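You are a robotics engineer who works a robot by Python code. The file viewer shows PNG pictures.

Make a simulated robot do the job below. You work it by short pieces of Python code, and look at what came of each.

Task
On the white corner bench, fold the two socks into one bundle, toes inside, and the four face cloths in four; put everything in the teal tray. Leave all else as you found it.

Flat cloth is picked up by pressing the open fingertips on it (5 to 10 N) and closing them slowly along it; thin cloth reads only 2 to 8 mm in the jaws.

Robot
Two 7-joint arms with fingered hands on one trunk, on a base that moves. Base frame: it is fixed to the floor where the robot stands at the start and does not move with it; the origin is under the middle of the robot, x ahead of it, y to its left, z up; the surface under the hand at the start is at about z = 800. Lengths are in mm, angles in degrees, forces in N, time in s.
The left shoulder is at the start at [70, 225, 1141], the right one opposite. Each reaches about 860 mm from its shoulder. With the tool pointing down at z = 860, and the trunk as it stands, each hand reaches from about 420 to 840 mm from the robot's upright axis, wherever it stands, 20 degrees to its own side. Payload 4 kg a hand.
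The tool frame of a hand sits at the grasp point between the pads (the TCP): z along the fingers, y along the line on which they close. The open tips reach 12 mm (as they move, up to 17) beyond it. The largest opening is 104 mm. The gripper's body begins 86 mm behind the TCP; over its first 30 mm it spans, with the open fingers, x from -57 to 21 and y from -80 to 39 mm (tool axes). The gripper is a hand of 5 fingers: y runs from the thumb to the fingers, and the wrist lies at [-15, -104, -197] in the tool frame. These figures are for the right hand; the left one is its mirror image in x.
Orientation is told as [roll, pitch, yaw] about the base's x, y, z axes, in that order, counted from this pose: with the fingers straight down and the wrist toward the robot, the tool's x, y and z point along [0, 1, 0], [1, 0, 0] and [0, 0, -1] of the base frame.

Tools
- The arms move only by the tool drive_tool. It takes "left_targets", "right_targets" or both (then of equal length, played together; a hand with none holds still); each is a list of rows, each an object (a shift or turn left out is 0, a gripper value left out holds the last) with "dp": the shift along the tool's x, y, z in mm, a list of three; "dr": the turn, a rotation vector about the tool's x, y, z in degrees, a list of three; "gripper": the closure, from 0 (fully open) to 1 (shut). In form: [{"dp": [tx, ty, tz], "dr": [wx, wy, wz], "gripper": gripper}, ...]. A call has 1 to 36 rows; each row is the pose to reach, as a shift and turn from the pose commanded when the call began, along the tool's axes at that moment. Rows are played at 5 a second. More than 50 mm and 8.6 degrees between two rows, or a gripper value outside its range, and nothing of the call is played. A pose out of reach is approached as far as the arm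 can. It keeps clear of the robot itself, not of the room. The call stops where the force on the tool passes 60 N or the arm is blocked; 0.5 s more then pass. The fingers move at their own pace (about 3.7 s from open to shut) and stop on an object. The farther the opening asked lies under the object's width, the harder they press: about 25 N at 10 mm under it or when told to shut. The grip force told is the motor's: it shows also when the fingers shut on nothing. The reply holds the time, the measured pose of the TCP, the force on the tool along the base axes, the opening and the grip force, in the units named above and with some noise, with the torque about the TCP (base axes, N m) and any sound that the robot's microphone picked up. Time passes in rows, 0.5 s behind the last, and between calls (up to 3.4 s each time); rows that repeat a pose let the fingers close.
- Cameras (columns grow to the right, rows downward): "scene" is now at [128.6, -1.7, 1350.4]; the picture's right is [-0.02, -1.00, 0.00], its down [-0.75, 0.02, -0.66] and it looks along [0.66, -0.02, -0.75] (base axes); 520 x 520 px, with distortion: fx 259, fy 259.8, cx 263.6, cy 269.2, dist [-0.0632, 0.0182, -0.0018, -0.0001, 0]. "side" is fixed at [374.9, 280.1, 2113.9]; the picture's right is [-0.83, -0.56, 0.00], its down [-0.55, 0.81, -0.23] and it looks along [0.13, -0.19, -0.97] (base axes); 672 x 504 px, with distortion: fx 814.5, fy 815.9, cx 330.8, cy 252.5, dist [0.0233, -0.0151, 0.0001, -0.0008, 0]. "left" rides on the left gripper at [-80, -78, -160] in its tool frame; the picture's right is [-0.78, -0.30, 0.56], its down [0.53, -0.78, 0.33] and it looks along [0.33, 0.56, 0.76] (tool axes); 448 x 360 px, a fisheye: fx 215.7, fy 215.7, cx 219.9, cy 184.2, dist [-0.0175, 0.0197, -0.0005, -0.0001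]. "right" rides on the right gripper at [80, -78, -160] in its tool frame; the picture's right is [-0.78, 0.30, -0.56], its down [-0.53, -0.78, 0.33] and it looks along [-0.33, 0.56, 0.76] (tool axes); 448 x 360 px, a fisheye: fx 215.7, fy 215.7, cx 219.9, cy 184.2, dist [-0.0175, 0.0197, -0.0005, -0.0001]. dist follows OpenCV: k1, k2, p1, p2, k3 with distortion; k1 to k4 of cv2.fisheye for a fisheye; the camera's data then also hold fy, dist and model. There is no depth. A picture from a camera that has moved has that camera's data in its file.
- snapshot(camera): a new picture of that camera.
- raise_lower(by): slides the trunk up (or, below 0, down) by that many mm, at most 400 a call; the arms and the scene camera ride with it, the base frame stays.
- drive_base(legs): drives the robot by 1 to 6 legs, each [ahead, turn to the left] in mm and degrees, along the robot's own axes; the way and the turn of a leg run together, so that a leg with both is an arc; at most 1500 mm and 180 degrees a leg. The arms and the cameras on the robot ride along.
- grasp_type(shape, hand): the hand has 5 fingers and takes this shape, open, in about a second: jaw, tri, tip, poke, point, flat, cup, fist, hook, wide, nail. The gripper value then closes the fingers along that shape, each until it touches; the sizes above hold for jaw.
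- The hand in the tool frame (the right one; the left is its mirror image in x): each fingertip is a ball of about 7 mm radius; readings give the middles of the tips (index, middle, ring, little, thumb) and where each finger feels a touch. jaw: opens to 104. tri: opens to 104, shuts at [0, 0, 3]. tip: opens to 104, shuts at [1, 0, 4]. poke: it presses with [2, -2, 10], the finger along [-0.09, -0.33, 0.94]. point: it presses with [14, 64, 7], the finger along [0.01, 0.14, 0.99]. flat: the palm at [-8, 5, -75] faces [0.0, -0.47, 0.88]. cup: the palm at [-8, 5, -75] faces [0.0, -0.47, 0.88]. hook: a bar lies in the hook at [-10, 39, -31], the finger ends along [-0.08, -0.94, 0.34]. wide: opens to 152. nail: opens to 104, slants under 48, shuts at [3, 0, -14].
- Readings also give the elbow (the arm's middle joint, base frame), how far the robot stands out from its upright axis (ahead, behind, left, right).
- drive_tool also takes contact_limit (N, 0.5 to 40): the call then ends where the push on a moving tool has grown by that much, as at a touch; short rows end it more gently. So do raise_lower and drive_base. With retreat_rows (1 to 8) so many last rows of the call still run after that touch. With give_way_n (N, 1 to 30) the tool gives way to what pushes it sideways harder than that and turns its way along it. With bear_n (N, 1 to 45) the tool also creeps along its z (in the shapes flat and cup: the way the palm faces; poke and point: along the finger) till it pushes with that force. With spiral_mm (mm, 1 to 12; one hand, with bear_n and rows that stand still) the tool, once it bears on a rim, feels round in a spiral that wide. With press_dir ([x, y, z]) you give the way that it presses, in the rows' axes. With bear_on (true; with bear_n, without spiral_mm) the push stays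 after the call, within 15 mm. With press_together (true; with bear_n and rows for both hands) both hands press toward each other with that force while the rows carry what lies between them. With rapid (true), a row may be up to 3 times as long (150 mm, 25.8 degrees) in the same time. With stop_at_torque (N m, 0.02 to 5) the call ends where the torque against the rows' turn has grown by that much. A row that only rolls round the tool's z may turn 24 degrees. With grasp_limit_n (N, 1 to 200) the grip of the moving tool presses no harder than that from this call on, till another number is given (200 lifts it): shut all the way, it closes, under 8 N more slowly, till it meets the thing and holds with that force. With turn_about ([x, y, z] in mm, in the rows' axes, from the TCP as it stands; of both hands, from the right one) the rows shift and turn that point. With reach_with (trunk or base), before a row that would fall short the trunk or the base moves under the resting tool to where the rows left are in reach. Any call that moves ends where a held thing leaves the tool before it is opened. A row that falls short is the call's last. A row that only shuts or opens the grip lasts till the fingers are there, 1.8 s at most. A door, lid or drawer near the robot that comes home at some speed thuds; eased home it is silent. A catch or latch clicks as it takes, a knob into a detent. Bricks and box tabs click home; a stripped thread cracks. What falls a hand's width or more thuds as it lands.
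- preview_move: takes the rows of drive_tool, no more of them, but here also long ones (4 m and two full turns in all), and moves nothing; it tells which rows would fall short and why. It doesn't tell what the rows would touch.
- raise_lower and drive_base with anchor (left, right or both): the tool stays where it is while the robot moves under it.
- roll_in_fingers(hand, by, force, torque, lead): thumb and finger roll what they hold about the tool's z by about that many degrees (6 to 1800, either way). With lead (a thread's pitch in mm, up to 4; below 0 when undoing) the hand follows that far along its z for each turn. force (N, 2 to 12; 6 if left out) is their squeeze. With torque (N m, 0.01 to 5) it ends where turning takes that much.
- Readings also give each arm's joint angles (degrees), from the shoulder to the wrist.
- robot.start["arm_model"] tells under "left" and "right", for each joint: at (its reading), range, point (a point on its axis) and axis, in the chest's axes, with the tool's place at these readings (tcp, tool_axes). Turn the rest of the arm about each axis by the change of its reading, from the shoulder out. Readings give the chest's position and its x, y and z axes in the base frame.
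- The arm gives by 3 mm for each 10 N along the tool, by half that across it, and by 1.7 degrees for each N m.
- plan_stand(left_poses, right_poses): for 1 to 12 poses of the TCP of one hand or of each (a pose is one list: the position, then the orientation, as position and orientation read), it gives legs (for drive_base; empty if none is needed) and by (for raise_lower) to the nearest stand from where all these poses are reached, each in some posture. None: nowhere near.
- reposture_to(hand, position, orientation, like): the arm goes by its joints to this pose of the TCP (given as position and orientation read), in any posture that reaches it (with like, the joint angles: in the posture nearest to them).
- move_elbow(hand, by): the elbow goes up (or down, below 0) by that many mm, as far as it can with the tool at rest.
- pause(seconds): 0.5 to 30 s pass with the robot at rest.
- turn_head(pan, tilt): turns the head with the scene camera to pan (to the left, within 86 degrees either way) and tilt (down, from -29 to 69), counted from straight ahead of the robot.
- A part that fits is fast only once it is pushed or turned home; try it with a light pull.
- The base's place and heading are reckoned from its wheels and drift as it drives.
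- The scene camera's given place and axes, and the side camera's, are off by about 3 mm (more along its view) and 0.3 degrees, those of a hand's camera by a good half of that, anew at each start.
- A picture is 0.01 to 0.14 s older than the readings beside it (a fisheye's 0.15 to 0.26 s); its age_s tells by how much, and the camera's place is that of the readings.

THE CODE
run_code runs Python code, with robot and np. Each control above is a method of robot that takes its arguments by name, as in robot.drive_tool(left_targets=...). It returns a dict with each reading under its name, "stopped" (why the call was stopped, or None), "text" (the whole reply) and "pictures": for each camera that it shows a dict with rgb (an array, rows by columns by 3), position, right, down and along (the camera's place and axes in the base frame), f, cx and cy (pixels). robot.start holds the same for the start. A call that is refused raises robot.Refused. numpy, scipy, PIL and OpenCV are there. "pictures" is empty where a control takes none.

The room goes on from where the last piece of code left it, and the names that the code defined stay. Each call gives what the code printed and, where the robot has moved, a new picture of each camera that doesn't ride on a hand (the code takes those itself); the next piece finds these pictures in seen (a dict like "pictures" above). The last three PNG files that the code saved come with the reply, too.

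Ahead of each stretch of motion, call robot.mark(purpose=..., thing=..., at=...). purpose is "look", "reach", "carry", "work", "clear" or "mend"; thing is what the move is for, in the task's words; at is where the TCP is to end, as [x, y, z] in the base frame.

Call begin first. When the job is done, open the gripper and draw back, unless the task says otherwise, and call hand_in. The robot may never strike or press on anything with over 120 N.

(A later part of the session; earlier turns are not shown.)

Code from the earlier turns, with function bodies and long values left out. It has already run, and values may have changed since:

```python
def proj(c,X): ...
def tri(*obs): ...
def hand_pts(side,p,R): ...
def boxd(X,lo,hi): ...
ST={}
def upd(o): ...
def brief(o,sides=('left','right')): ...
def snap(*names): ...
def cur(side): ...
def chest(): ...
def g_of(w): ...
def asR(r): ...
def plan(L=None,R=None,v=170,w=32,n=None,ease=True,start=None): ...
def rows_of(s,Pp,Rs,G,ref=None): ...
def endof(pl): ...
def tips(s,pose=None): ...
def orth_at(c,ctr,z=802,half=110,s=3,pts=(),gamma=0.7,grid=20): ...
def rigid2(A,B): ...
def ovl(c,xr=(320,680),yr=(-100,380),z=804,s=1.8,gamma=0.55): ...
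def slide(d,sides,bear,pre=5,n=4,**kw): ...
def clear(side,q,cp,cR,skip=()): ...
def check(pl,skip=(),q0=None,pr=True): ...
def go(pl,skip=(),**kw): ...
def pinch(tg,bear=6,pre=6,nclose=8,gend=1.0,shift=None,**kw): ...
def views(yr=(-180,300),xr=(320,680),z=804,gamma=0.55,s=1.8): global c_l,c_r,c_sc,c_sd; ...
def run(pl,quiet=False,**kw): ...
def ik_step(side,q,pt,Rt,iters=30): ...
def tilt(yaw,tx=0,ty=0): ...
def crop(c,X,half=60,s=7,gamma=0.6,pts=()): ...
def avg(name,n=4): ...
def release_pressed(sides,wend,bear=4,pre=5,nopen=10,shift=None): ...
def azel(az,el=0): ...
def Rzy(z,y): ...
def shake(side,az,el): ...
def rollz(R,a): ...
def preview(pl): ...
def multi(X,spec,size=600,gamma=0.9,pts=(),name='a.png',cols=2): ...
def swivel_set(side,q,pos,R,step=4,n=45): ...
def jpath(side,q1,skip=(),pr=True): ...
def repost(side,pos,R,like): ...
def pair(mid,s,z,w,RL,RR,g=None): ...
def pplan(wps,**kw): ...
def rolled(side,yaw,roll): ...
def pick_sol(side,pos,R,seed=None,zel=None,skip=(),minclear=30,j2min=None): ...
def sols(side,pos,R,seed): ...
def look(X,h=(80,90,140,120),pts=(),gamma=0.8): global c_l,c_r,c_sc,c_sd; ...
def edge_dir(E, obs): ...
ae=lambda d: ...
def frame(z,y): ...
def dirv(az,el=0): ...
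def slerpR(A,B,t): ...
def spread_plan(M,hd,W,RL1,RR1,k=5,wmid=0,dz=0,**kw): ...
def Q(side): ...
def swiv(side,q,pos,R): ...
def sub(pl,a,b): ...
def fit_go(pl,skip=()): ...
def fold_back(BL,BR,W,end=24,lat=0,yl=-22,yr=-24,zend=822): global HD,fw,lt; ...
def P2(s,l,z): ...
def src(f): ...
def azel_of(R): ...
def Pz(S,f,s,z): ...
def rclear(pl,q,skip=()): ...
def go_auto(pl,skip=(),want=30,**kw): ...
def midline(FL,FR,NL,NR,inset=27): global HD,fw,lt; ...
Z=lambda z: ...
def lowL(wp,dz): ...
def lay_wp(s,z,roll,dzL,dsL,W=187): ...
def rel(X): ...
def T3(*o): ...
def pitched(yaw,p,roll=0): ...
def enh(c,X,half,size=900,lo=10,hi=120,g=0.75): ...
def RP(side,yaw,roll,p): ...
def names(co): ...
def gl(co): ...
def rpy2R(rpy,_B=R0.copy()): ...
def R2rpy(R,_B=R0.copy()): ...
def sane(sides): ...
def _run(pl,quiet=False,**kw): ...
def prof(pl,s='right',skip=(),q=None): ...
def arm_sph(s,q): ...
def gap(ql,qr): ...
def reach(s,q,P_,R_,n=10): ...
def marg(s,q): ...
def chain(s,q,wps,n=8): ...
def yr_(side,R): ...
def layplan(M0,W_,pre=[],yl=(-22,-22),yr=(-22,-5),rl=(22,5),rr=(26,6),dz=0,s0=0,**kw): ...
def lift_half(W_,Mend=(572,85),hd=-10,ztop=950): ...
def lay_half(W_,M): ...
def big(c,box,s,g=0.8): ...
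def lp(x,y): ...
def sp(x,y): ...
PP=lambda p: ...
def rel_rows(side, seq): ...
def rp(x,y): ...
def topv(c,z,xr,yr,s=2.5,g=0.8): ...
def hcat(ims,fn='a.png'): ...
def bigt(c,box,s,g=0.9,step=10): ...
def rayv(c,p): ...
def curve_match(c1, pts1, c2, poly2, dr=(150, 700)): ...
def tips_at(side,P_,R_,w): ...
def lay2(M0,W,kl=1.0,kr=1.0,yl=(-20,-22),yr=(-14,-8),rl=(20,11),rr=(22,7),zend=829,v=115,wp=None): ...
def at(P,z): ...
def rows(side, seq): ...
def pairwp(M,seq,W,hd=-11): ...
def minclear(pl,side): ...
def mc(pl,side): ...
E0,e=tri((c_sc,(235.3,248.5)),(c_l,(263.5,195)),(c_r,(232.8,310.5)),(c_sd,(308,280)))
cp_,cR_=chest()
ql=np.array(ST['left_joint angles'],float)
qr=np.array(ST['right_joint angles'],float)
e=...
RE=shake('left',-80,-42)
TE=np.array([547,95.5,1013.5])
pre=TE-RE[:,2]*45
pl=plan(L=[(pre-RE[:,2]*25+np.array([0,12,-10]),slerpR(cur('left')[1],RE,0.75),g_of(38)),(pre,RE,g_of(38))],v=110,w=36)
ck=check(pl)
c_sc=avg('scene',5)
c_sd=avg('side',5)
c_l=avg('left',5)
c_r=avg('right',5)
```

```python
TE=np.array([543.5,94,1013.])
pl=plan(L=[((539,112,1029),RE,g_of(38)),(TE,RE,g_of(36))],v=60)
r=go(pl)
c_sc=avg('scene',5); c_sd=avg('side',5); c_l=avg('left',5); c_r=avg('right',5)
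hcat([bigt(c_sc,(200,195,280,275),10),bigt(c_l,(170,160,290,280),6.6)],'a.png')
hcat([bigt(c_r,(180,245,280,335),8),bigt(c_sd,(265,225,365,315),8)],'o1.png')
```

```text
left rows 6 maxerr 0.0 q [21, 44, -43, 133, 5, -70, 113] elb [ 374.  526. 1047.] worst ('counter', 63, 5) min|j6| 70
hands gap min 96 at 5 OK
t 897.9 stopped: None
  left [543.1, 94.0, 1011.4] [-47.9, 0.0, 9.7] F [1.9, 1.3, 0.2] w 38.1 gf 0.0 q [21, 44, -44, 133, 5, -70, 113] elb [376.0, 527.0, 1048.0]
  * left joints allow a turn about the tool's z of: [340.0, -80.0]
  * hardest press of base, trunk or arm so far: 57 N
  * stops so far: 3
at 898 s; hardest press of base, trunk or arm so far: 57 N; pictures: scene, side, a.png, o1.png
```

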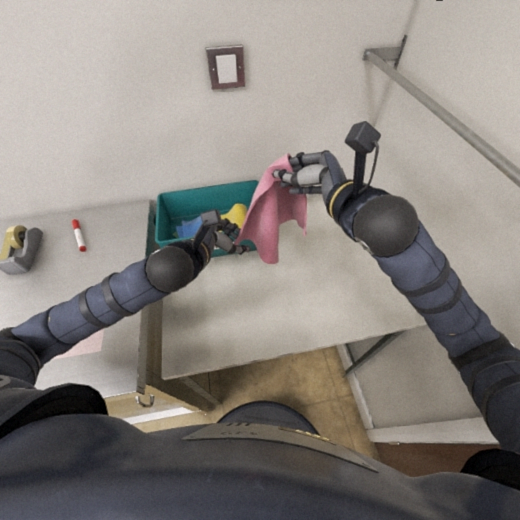

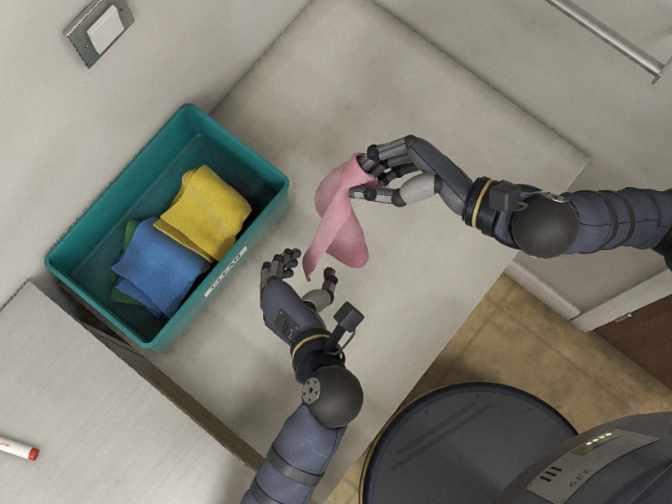

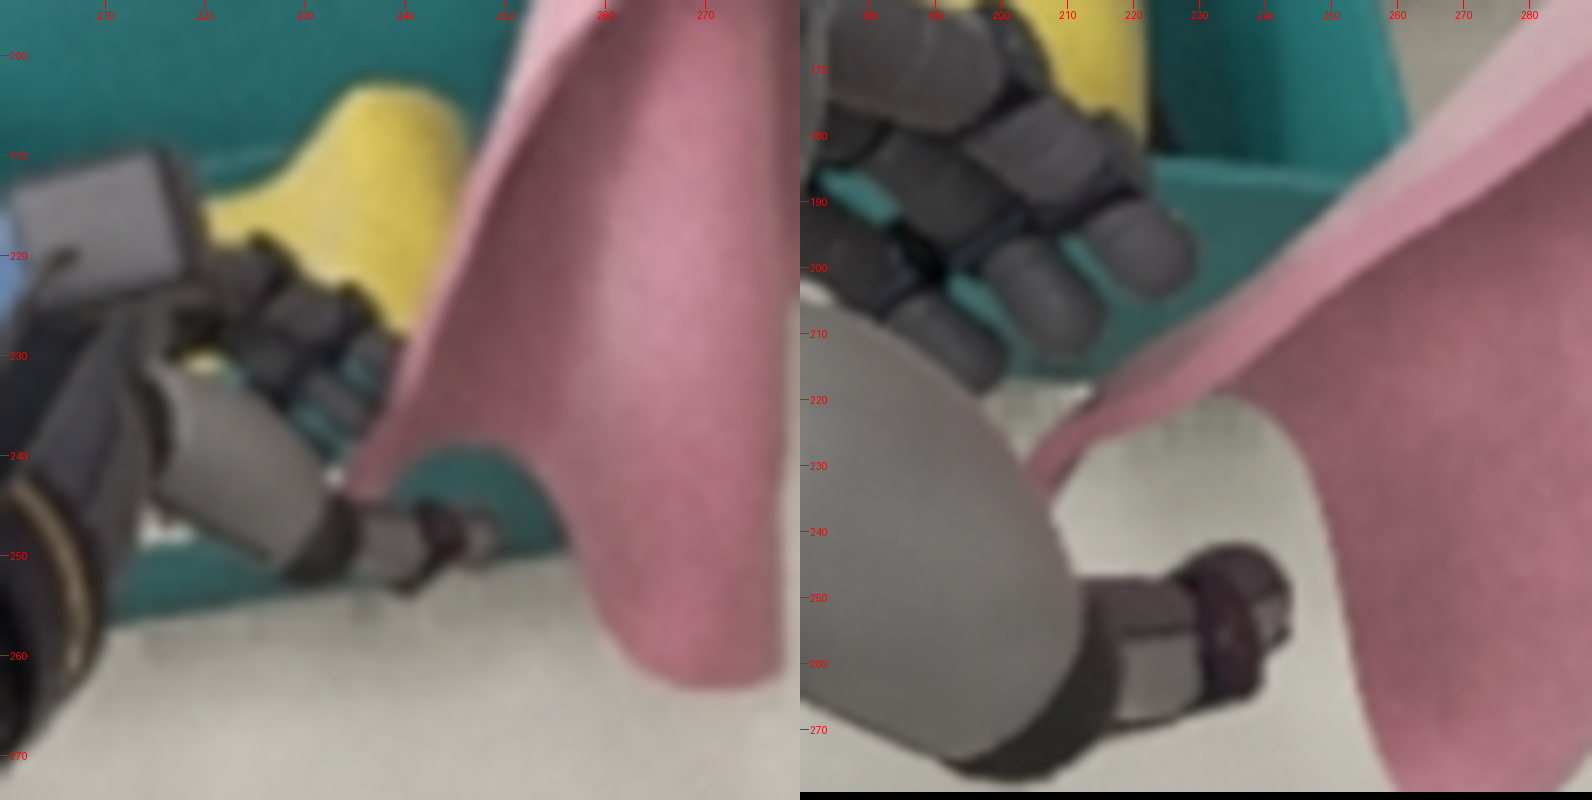

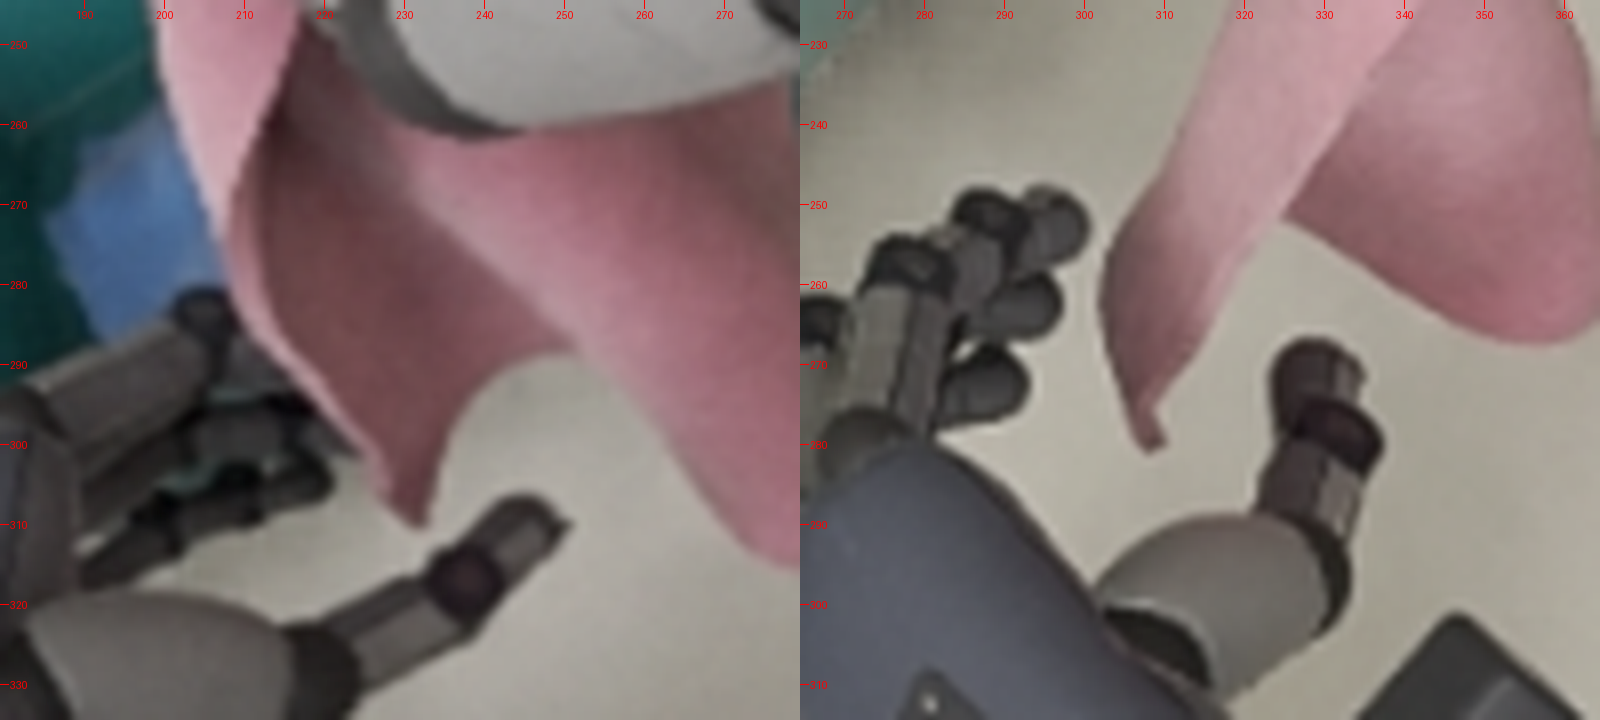

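```python
P0,Rc=cur('left'); Pg=P0+np.array([3,0,4.])
pl={'left':rows('left',[(2,Pg,Rc,g_of(26)),(7,Pg,Rc,1.0),(9,Pg,Rc,1.0)])}
r=run(pl,grasp_limit_n=14)
c_sc=avg('scene',5); c_sd=avg('side',5); c_l=avg('left',5); c_r=avg('right',5)
hcat([bigt(c_sc,(200,195,280,275),10),bigt(c_l,(170,160,290,280),6.6)],'a.png')
hcat([bigt(c_r,(180,245,280,335),8),bigt(c_sd,(265,225,365,315),8)],'o1.png')
```

```text
t 901.8 stopped: None
  left [546.8, 94.3, 1015.8] [-47.9, 0.0, 9.8] F [1.5, 0.0, 0.1] w 6.7 gf 13.9 q [22, 44, -43, 132, 6, -70, 113] elb [378.0, 526.0, 1050.0]
  * left_mean force: [1.51, 0.07, -0.18]
  * right_mean force: [1.1, -4.13, -0.94]
  * left joints allow a turn about the tool's z of: [340.0, -80.0]
  * hardest press of base, trunk or arm so far: 57 N
  * stops so far: 3
at 903 s; hardest press of base, trunk or arm so far: 57 N; pictures: scene, side, a.png, o1.png
```

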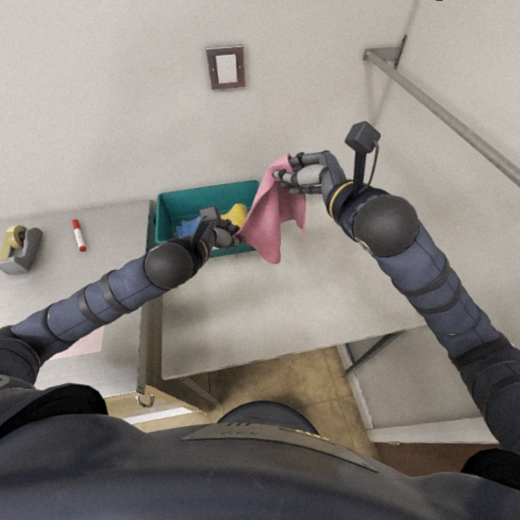

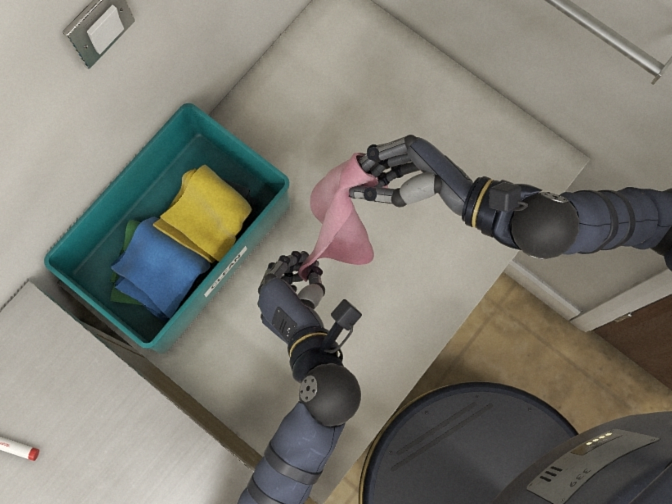

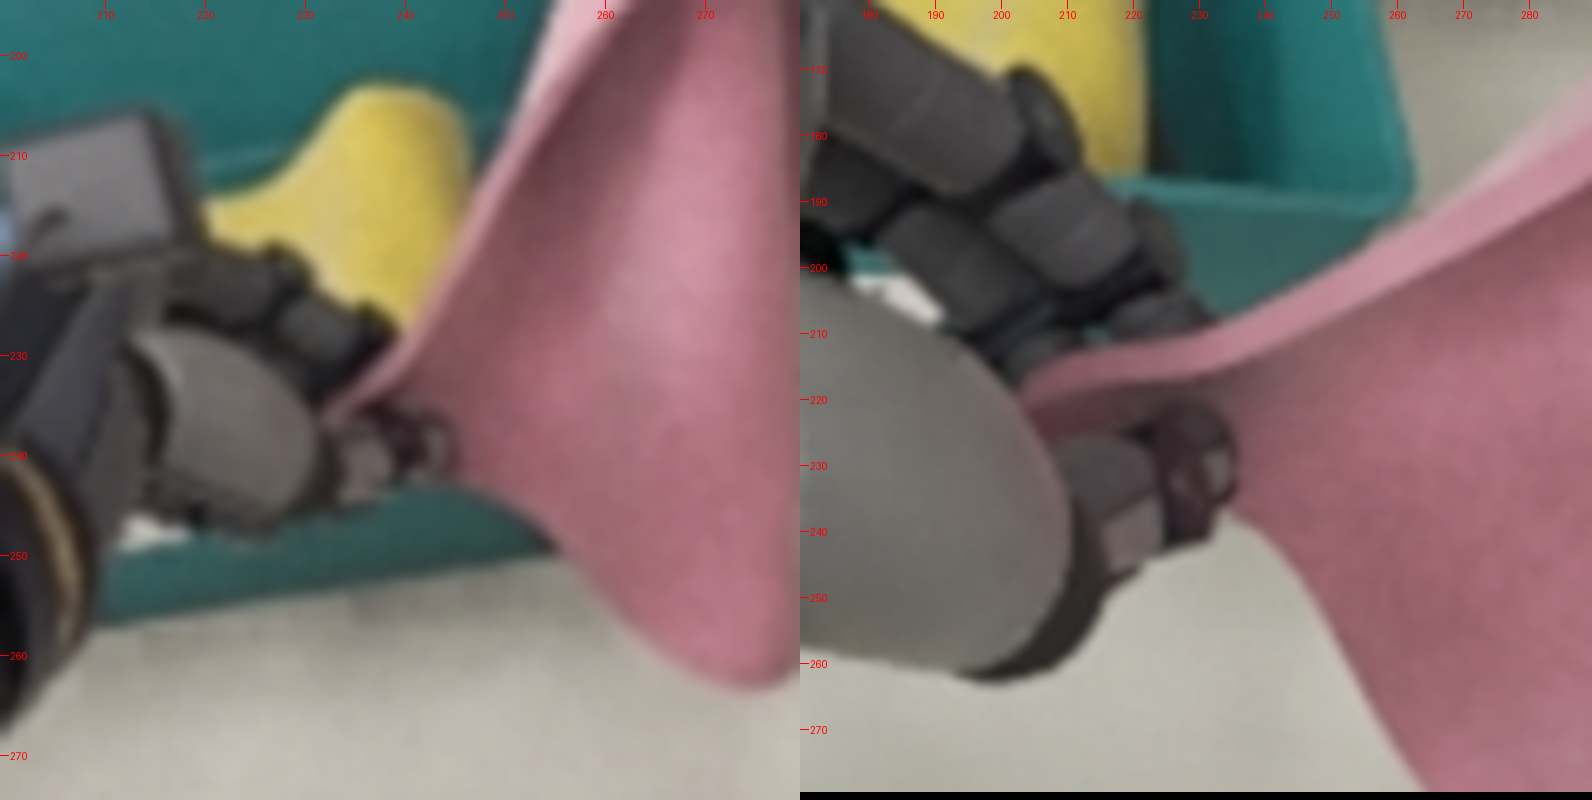

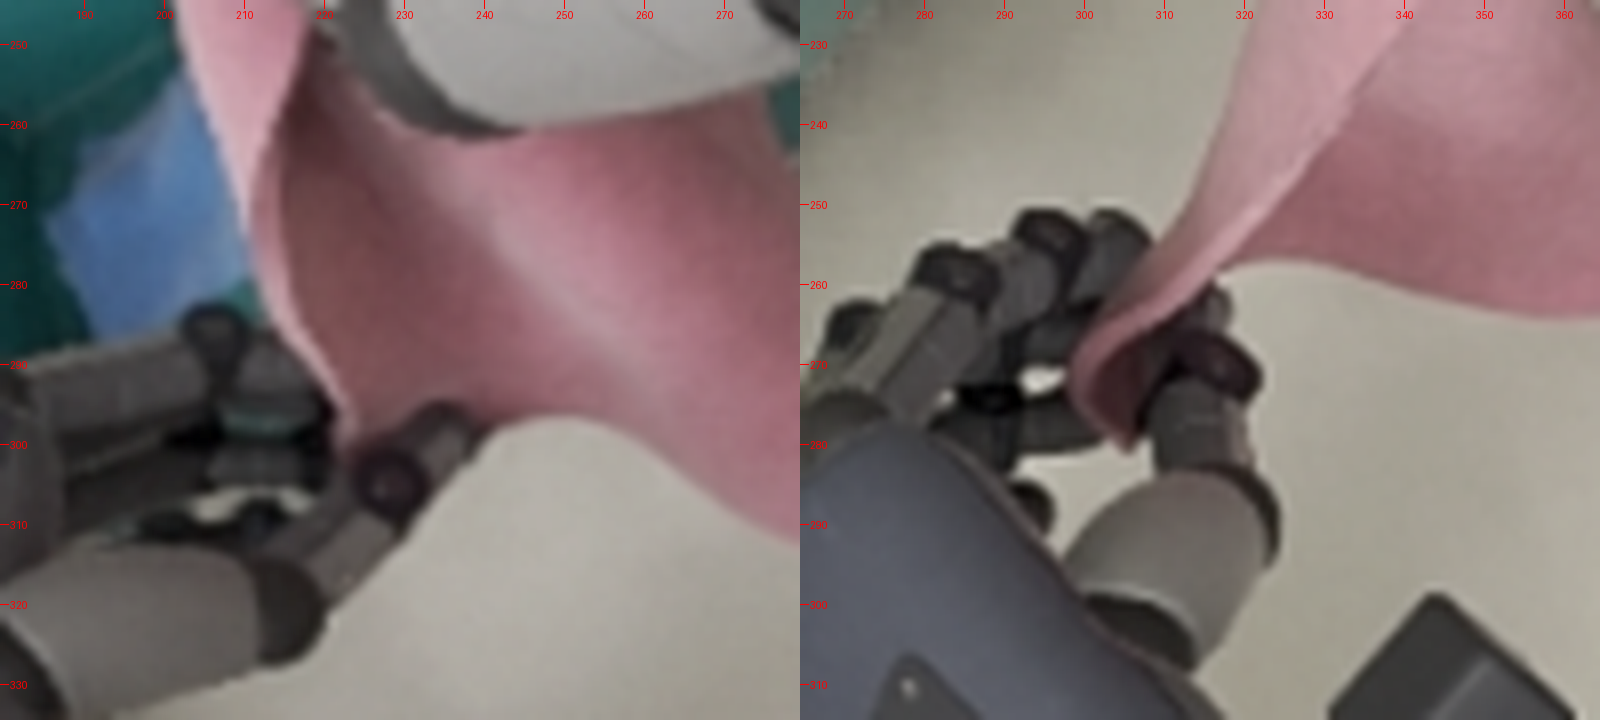

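```python
HD=-10; fw=np.array([np.cos(np.radians(HD)),np.sin(np.radians(HD)),0]); lt=np.array([-fw[1],fw[0],0])
pl=spread_plan((590,100,1080),-10,197,rolled('left',-20,26),rolled('right',-24,30),wmid=0,w=28)
ck=check(pl); prof(pl,'right'); prof(pl,'left')
print(np.round(np.linalg.norm(pl['left'][0]-pl['right'][0],axis=1)))
```

```text
left rows 10 maxerr 0.2 q [45, 69, -42, 120, 65, -60, 59] elb [ 411.  601. 1190.] worst ('counter', 74, 0) min|j6| 56
right rows 10 maxerr 0.2 q [60, 21, -58, 105, 39, -76, 78] elb [ 221. -251. 1123.] worst ('wallR', 4, 4) min|j6| 71
hands gap min 101 at 0 OK
[('wallR', 36), ('wallR', 31), ('wallR', 23), ('wallR', 14), ('wallR', 7), ('wallR', 4), ('wallR', 4), ('wallR', 7), ('wallR', 12), ('wallR', 17), ('wallR', 20)]
[('count', 66), ('count', 74), ('count', 90), ('count', 113), ('trayF', 119), ('trayF', 123), ('trayF', 128), ('trayF', 136), ('trayF', 144), ('trayF', 151), ('trayF', 154)]
[191. 192. 193. 193. 194. 195. 195. 196. 197. 197.]
at 903 s; hardest press of base, trunk or arm so far: 57 N; pictures: none, as the robot has not moved
```

```python
cp_,cR_=chest()
def simq(side,q,pl):
    w=1e9;nm=None
    for p,R_ in zip(pl[side][0],pl[side][1]):
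        q,e=reach(side,q,p,R_,3); c=clear(side,q,cp_,cR_)
        if c[1]<w: w=c[1];nm=c[0]
    return q,(nm,w)
for my,yr,rr in [(100,-24,30),(118,-24,30),(118,-24,22),(118,-30,24),(125,-26,22)]:
    p_=spread_plan((592,my,1078),-10,197,rolled('left',-20,26),rolled('right',yr,rr),wmid=0,w=28)
    out=[]
    for s in ('right','left'):
        q,w1=simq(s,np.array(ST[s+'_joint angles'],float),p_)
        sg=-1 if s=='right' else 1
        wp=[(0,1038,.1),(-54,1013,.3),(-98,972,.47),(-150,912,.7),(-193,853,.9),(-202,829,1),(-250,835,1)]
        Pp=[at(np.array([596,my,0.])+fw*a+sg*lt*98,z) for a,z,f in wp]
        Rs=[rolled('right',-21+12*f,22-15*f) if s=='right' else rolled('left',-20-2*f,22-9*f) for a,z,f in wp]
        q2,w2=simq(s,q,{s:(Pp,Rs)})
        out.append((s,w1,w2))
    print(my,yr,rr,out)
```

```text
100 -24 30 [('right', ('wallR', 5), ('wallR', 4)), ('left', ('counter', 74), ('counter', 51))]
118 -24 30 [('right', ('wallR', 11), ('wallR', 17)), ('left', ('counter', 74), ('counter', 37))]
118 -24 22 [('right', ('wallR', 13), ('wallR', 17)), ('left', ('counter', 73), ('counter', 37))]
118 -30 24 [('right', ('wallR', 19), ('wallR', 18)), ('left', ('counter', 73), ('counter', 37))]
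125 -26 22 [('right', ('wallR', 17), ('wallR', 23)), ('left', ('counter', 73), ('counter', 32))]
at 903 s; hardest press of base, trunk or arm so far: 57 N; pictures: none, as the robot has not moved
```

```python
pl=spread_plan((592,118,1080),-10,197,rolled('left',-20,26),rolled('right',-29,25),wmid=0,w=24)
robot.mark(purpose='work',thing='pink face cloth',at=[609,215,1080])
r=go(pl)
look((590,118,990),h=(90,130,170,170),gamma=0.95)
```

```text
left rows 12 maxerr 0.2 q [43, 72, -40, 120, 68, -57, 57] elb [ 400.  615. 1201.] worst ('counter', 73, 0) min|j6| 53
right rows 12 maxerr 0.1 q [62, 15, -60, 104, 33, -85, 83] elb [ 246. -225. 1128.] worst ('wallR', 17, 4) min|j6| 71
hands gap min 100 at 0 OK
t 906.0 stopped: None
  left [608.5, 215.2, 1080.0] [-25.8, 0.1, -19.9] F [1.3, -1.4, -0.5] w 6.3 gf 13.8 q [42, 72, -39, 120, 68, -58, 57] elb [400.0, 613.1, 1197.0]
  right [575.5, 21.0, 1080.8] [25.1, -0.2, -29.2] F [-1.0, 0.4, -0.8] w 5.2 gf 13.4 q [61, 15, -60, 104, 32, -86, 83] elb [246.0, -223.0, 1126.0]
  * left joints allow a turn about the tool's z of: [200.0, -130.0]
  * right joints allow a turn about the tool's z of: [110.0, -220.0]
  * hardest press of base, trunk or arm so far: 57 N
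  * stops so far: 3
at 907 s; hardest press of base, trunk or arm so far: 57 N; pictures: scene, side, a.png
```

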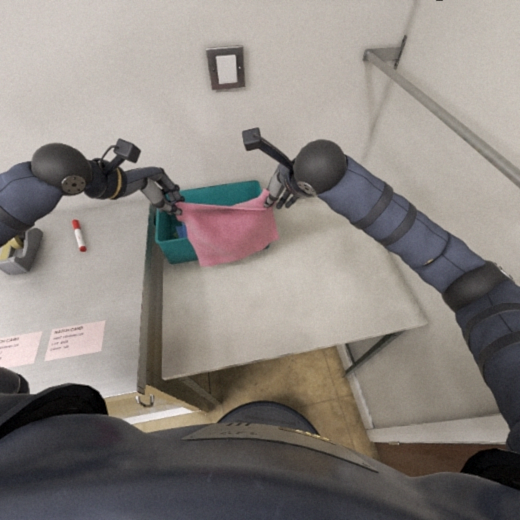

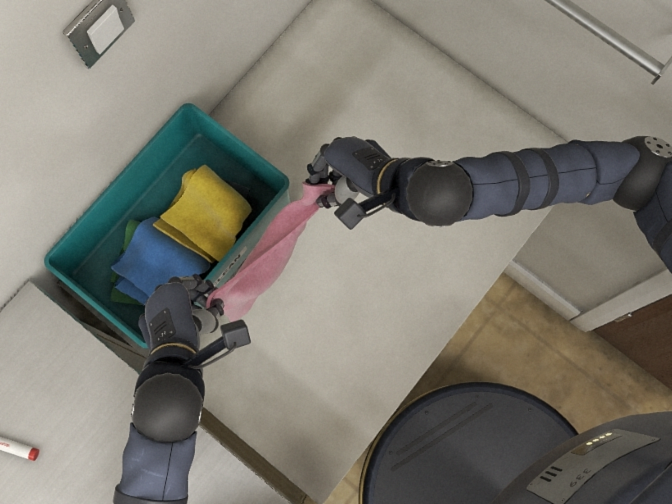

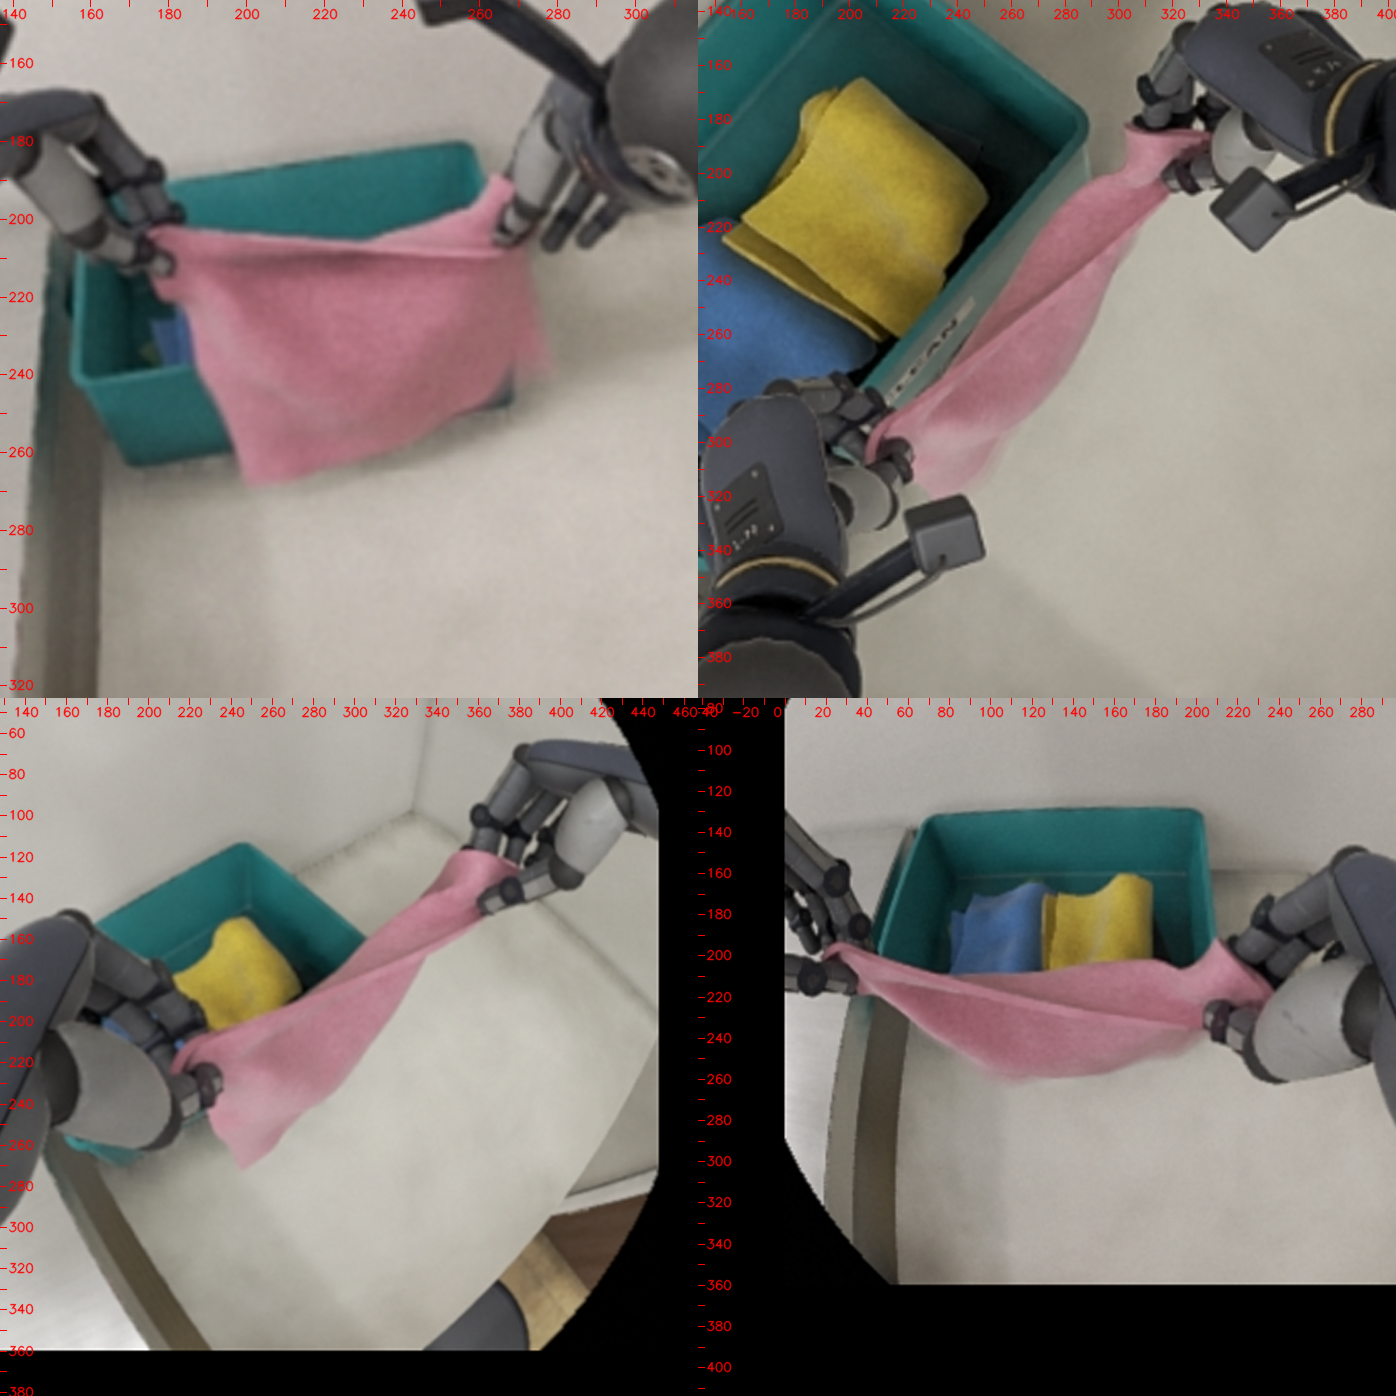

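```python
c_sc=avg('scene',5); c_sd=avg('side',5); c_r=avg('right',5); c_l=avg('left',5)
hcat([bigt(c_sc,(165,175,295,285),7),bigt(c_l,(200,90,400,290),3.85)],'a.png')
hcat([bigt(c_r,(10,160,260,290),4.2),bigt(c_sd,(200,160,350,330),4.5)],'o1.png')
```

```text
at 910 s; hardest press of base, trunk or arm so far: 57 N; pictures: a.png, o1.png
```

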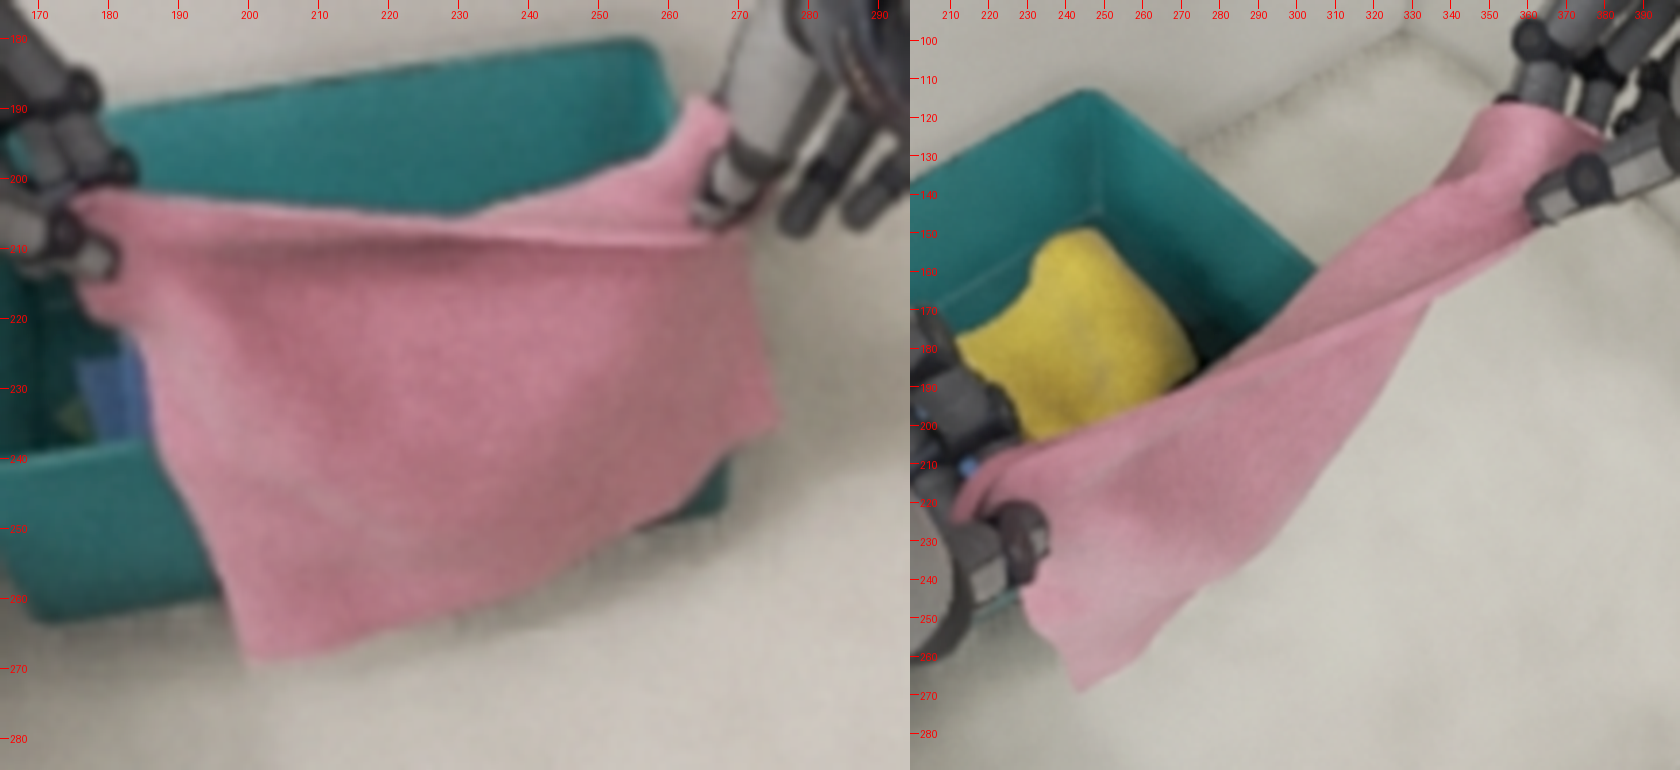

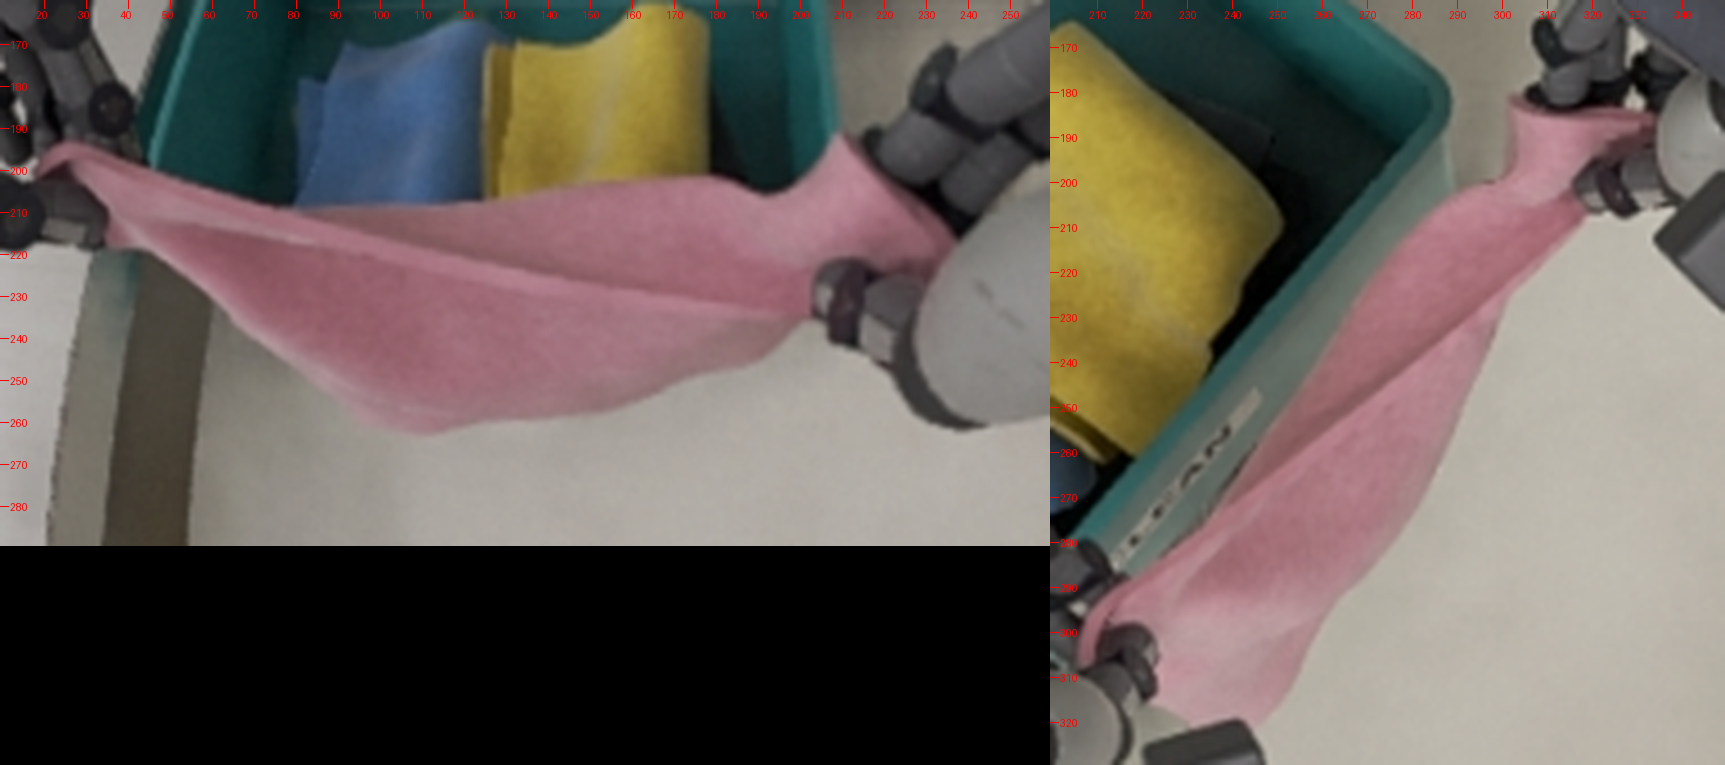

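```python
print('BL',tri((c_sc,(200,269)),(c_l,(243.5,269.5))))
curve_match(c_sc,[(215,266),(230,262),(242,257)],c_r,[(97,260),(110,263),(125,260),(153,257),(175,249),(190,245)],dr=(450,800))
o=np.array(c_sc['position']); v=rayv(c_sc,(276,236))
for x in (570,590,610,630):
    X=o+v*(x-o[0])/v[0]; print(np.round(X),np.round(proj(c_r,X)),np.round(proj(c_l,X)),np.round(proj(c_sd,X)))
print('arch',tri((c_sc,(264,188.5)),(c_sd,(302,182)),(c_r,(209,191))))
```

```text
BL (array([604.9, 212.8, 852.2]), [0.5, 0.7])
(215, 266) [600. 168. 858.] 0.2
(230, 262) [603. 123. 856.] 0.1
(242, 257) [606.  85. 863.] 0.2
[570.  -4. 966.] [220. 254.] [350. 180.] [334. 209.]
[590. -11. 942.] [219. 245.] [339. 178.] [326. 203.]
[610. -18. 918.] [219. 237.] [330. 177.] [318. 197.]
[630. -26. 894.] [218. 230.] [322. 175.] [310. 191.]
arch (array([ 603.3,   21. , 1094.7]), [1.1, 1.2, 3.8])
at 910 s; hardest press of base, trunk or arm so far: 57 N; pictures: none, as the robot has not moved
```

```python
for yr,rr in [((-27,-18),(25,26)),((-27,-24),(25,24)),((-27,-14),(24,16))]:
    pl=lay2((592,120,0),195,kl=0.965,kr=0.87,yl=(-20,-22),rl=(24,12),yr=yr,rr=rr,zend=831)
    check(pl); print(np.round(np.linalg.norm(pl['left'][0]-pl['right'][0],axis=1)).max())
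print(np.round(np.c_[pl['left'][0],pl['right'][0]]))
```

```text
left rows 18 maxerr 0.2 q [1, 67, -57, 133, -5, -53, 89] elb [ 325.  632. 1127.] worst ('counter', 40, 17) min|j6| 52
right rows 18 maxerr 0.1 q [28, 32, -77, 115, 2, -58, 89] elb [  74. -247. 1021.] worst ('wallR', 11, 14) min|j6| 58
hands gap min 103 at 17 OK
197.0
left rows 18 maxerr 0.2 q [1, 67, -57, 133, -5, -53, 89] elb [ 325.  632. 1127.] worst ('counter', 40, 17) min|j6| 52
right rows 18 maxerr 0.1 q [28, 30, -79, 115, -2, -65, 95] elb [  82. -237. 1015.] worst ('wallR', 20, 13) min|j6| 65
hands gap min 89 at 17 OK
197.0
left rows 18 maxerr 0.2 q [1, 67, -57, 133, -5, -53, 89] elb [ 325.  632. 1127.] worst ('counter', 40, 17) min|j6| 52
right rows 18 maxerr 0.1 q [34, 29, -82, 115, 5, -67, 84] elb [ 109. -243. 1029.] worst ('wallR', 17, 14) min|j6| 67
hands gap min 77 at 17 OK
197.0
[[ 612.  215. 1076.  578.   21. 1072.]
 [ 616.  215. 1067.  582.   21. 1055.]
 [ 618.  214. 1053.  583.   22. 1034.]
 [ 615.  215. 1037.  581.   23. 1017.]
 [ 594.  219. 1028.  562.   26. 1009.]
 [ 573.  222. 1020.  543.   30. 1001.]
 [ 555.  226. 1006.  526.   33.  989.]
 [ 538.  229.  991.  511.   35.  976.]
 [ 522.  231.  975.  497.   38.  961.]
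 [ 506.  234.  959.  483.   40.  946.]
 [ 491.  237.  942.  469.   43.  931.]
 [ 477.  239.  924.  456.   45.  915.]
 [ 463.  242.  907.  443.   47.  899.]
 [ 448.  244.  889.  430.   50.  883.]
 [ 435.  247.  870.  418.   52.  866.]
 [ 424.  249.  852.  409.   53.  850.]
 [ 419.  249.  838.  404.   54.  837.]
 [ 417.  250.  831.  402.   54.  831.]]
at 910 s; hardest press of base, trunk or arm so far: 57 N; pictures: none, as the robot has not moved
```

```python
wp=[(10,1060,0),(0,1047,.1),(-28,1036,.2),(-56,1016,.3),(-100,973,.47),(-152,912,.7),(-195,853,.9),(-204,829,1)]
pl=lay2((597,116,0),195,kl=0.965,kr=0.88,yl=(-20,-22),rl=(24,12),yr=(-27,-22),rr=(25,24),zend=831,wp=wp)
robot.mark(purpose='work',thing='pink face cloth',at=list(np.round(pl['left'][0][-1])))
r=go(pl)
views(yr=(-70,330),xr=(330,690),gamma=1.0,s=2.2)
```

```text
left rows 18 maxerr 0.1 q [2, 66, -57, 132, -4, -54, 88] elb [ 327.  630. 1123.] worst ('counter', 43, 17) min|j6| 52
right rows 18 maxerr 0.1 q [29, 31, -78, 115, 0, -63, 93] elb [  80. -242. 1018.] worst ('wallR', 16, 13) min|j6| 63
hands gap min 91 at 17 OK
t 913.8 stopped: None
  left [419.8, 245.6, 831.0] [-12.1, 0.0, -22.0] F [1.9, 0.7, 0.0] w 5.9 gf 13.9 q [3, 66, -59, 132, -5, -54, 89] elb [329.0, 629.0, 1125.0]
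  right [401.5, 50.9, 831.0] [24.1, 0.0, -21.8] F [0.8, -1.7, 0.6] w 5.2 gf 14.1 q [28, 31, -78, 116, 0, -63, 92] elb [79.0, -243.0, 1017.0]
  * left joints allow a turn about the tool's z of: [50.0, -70.0]
  * right joints allow a turn about the tool's z of: [100.0, -340.0]
  * hardest press of base, trunk or arm so far: 57 N
  * stops so far: 3
at 914 s; hardest press of base, trunk or arm so far: 57 N; pictures: scene, side, hands.png, o1.png
```

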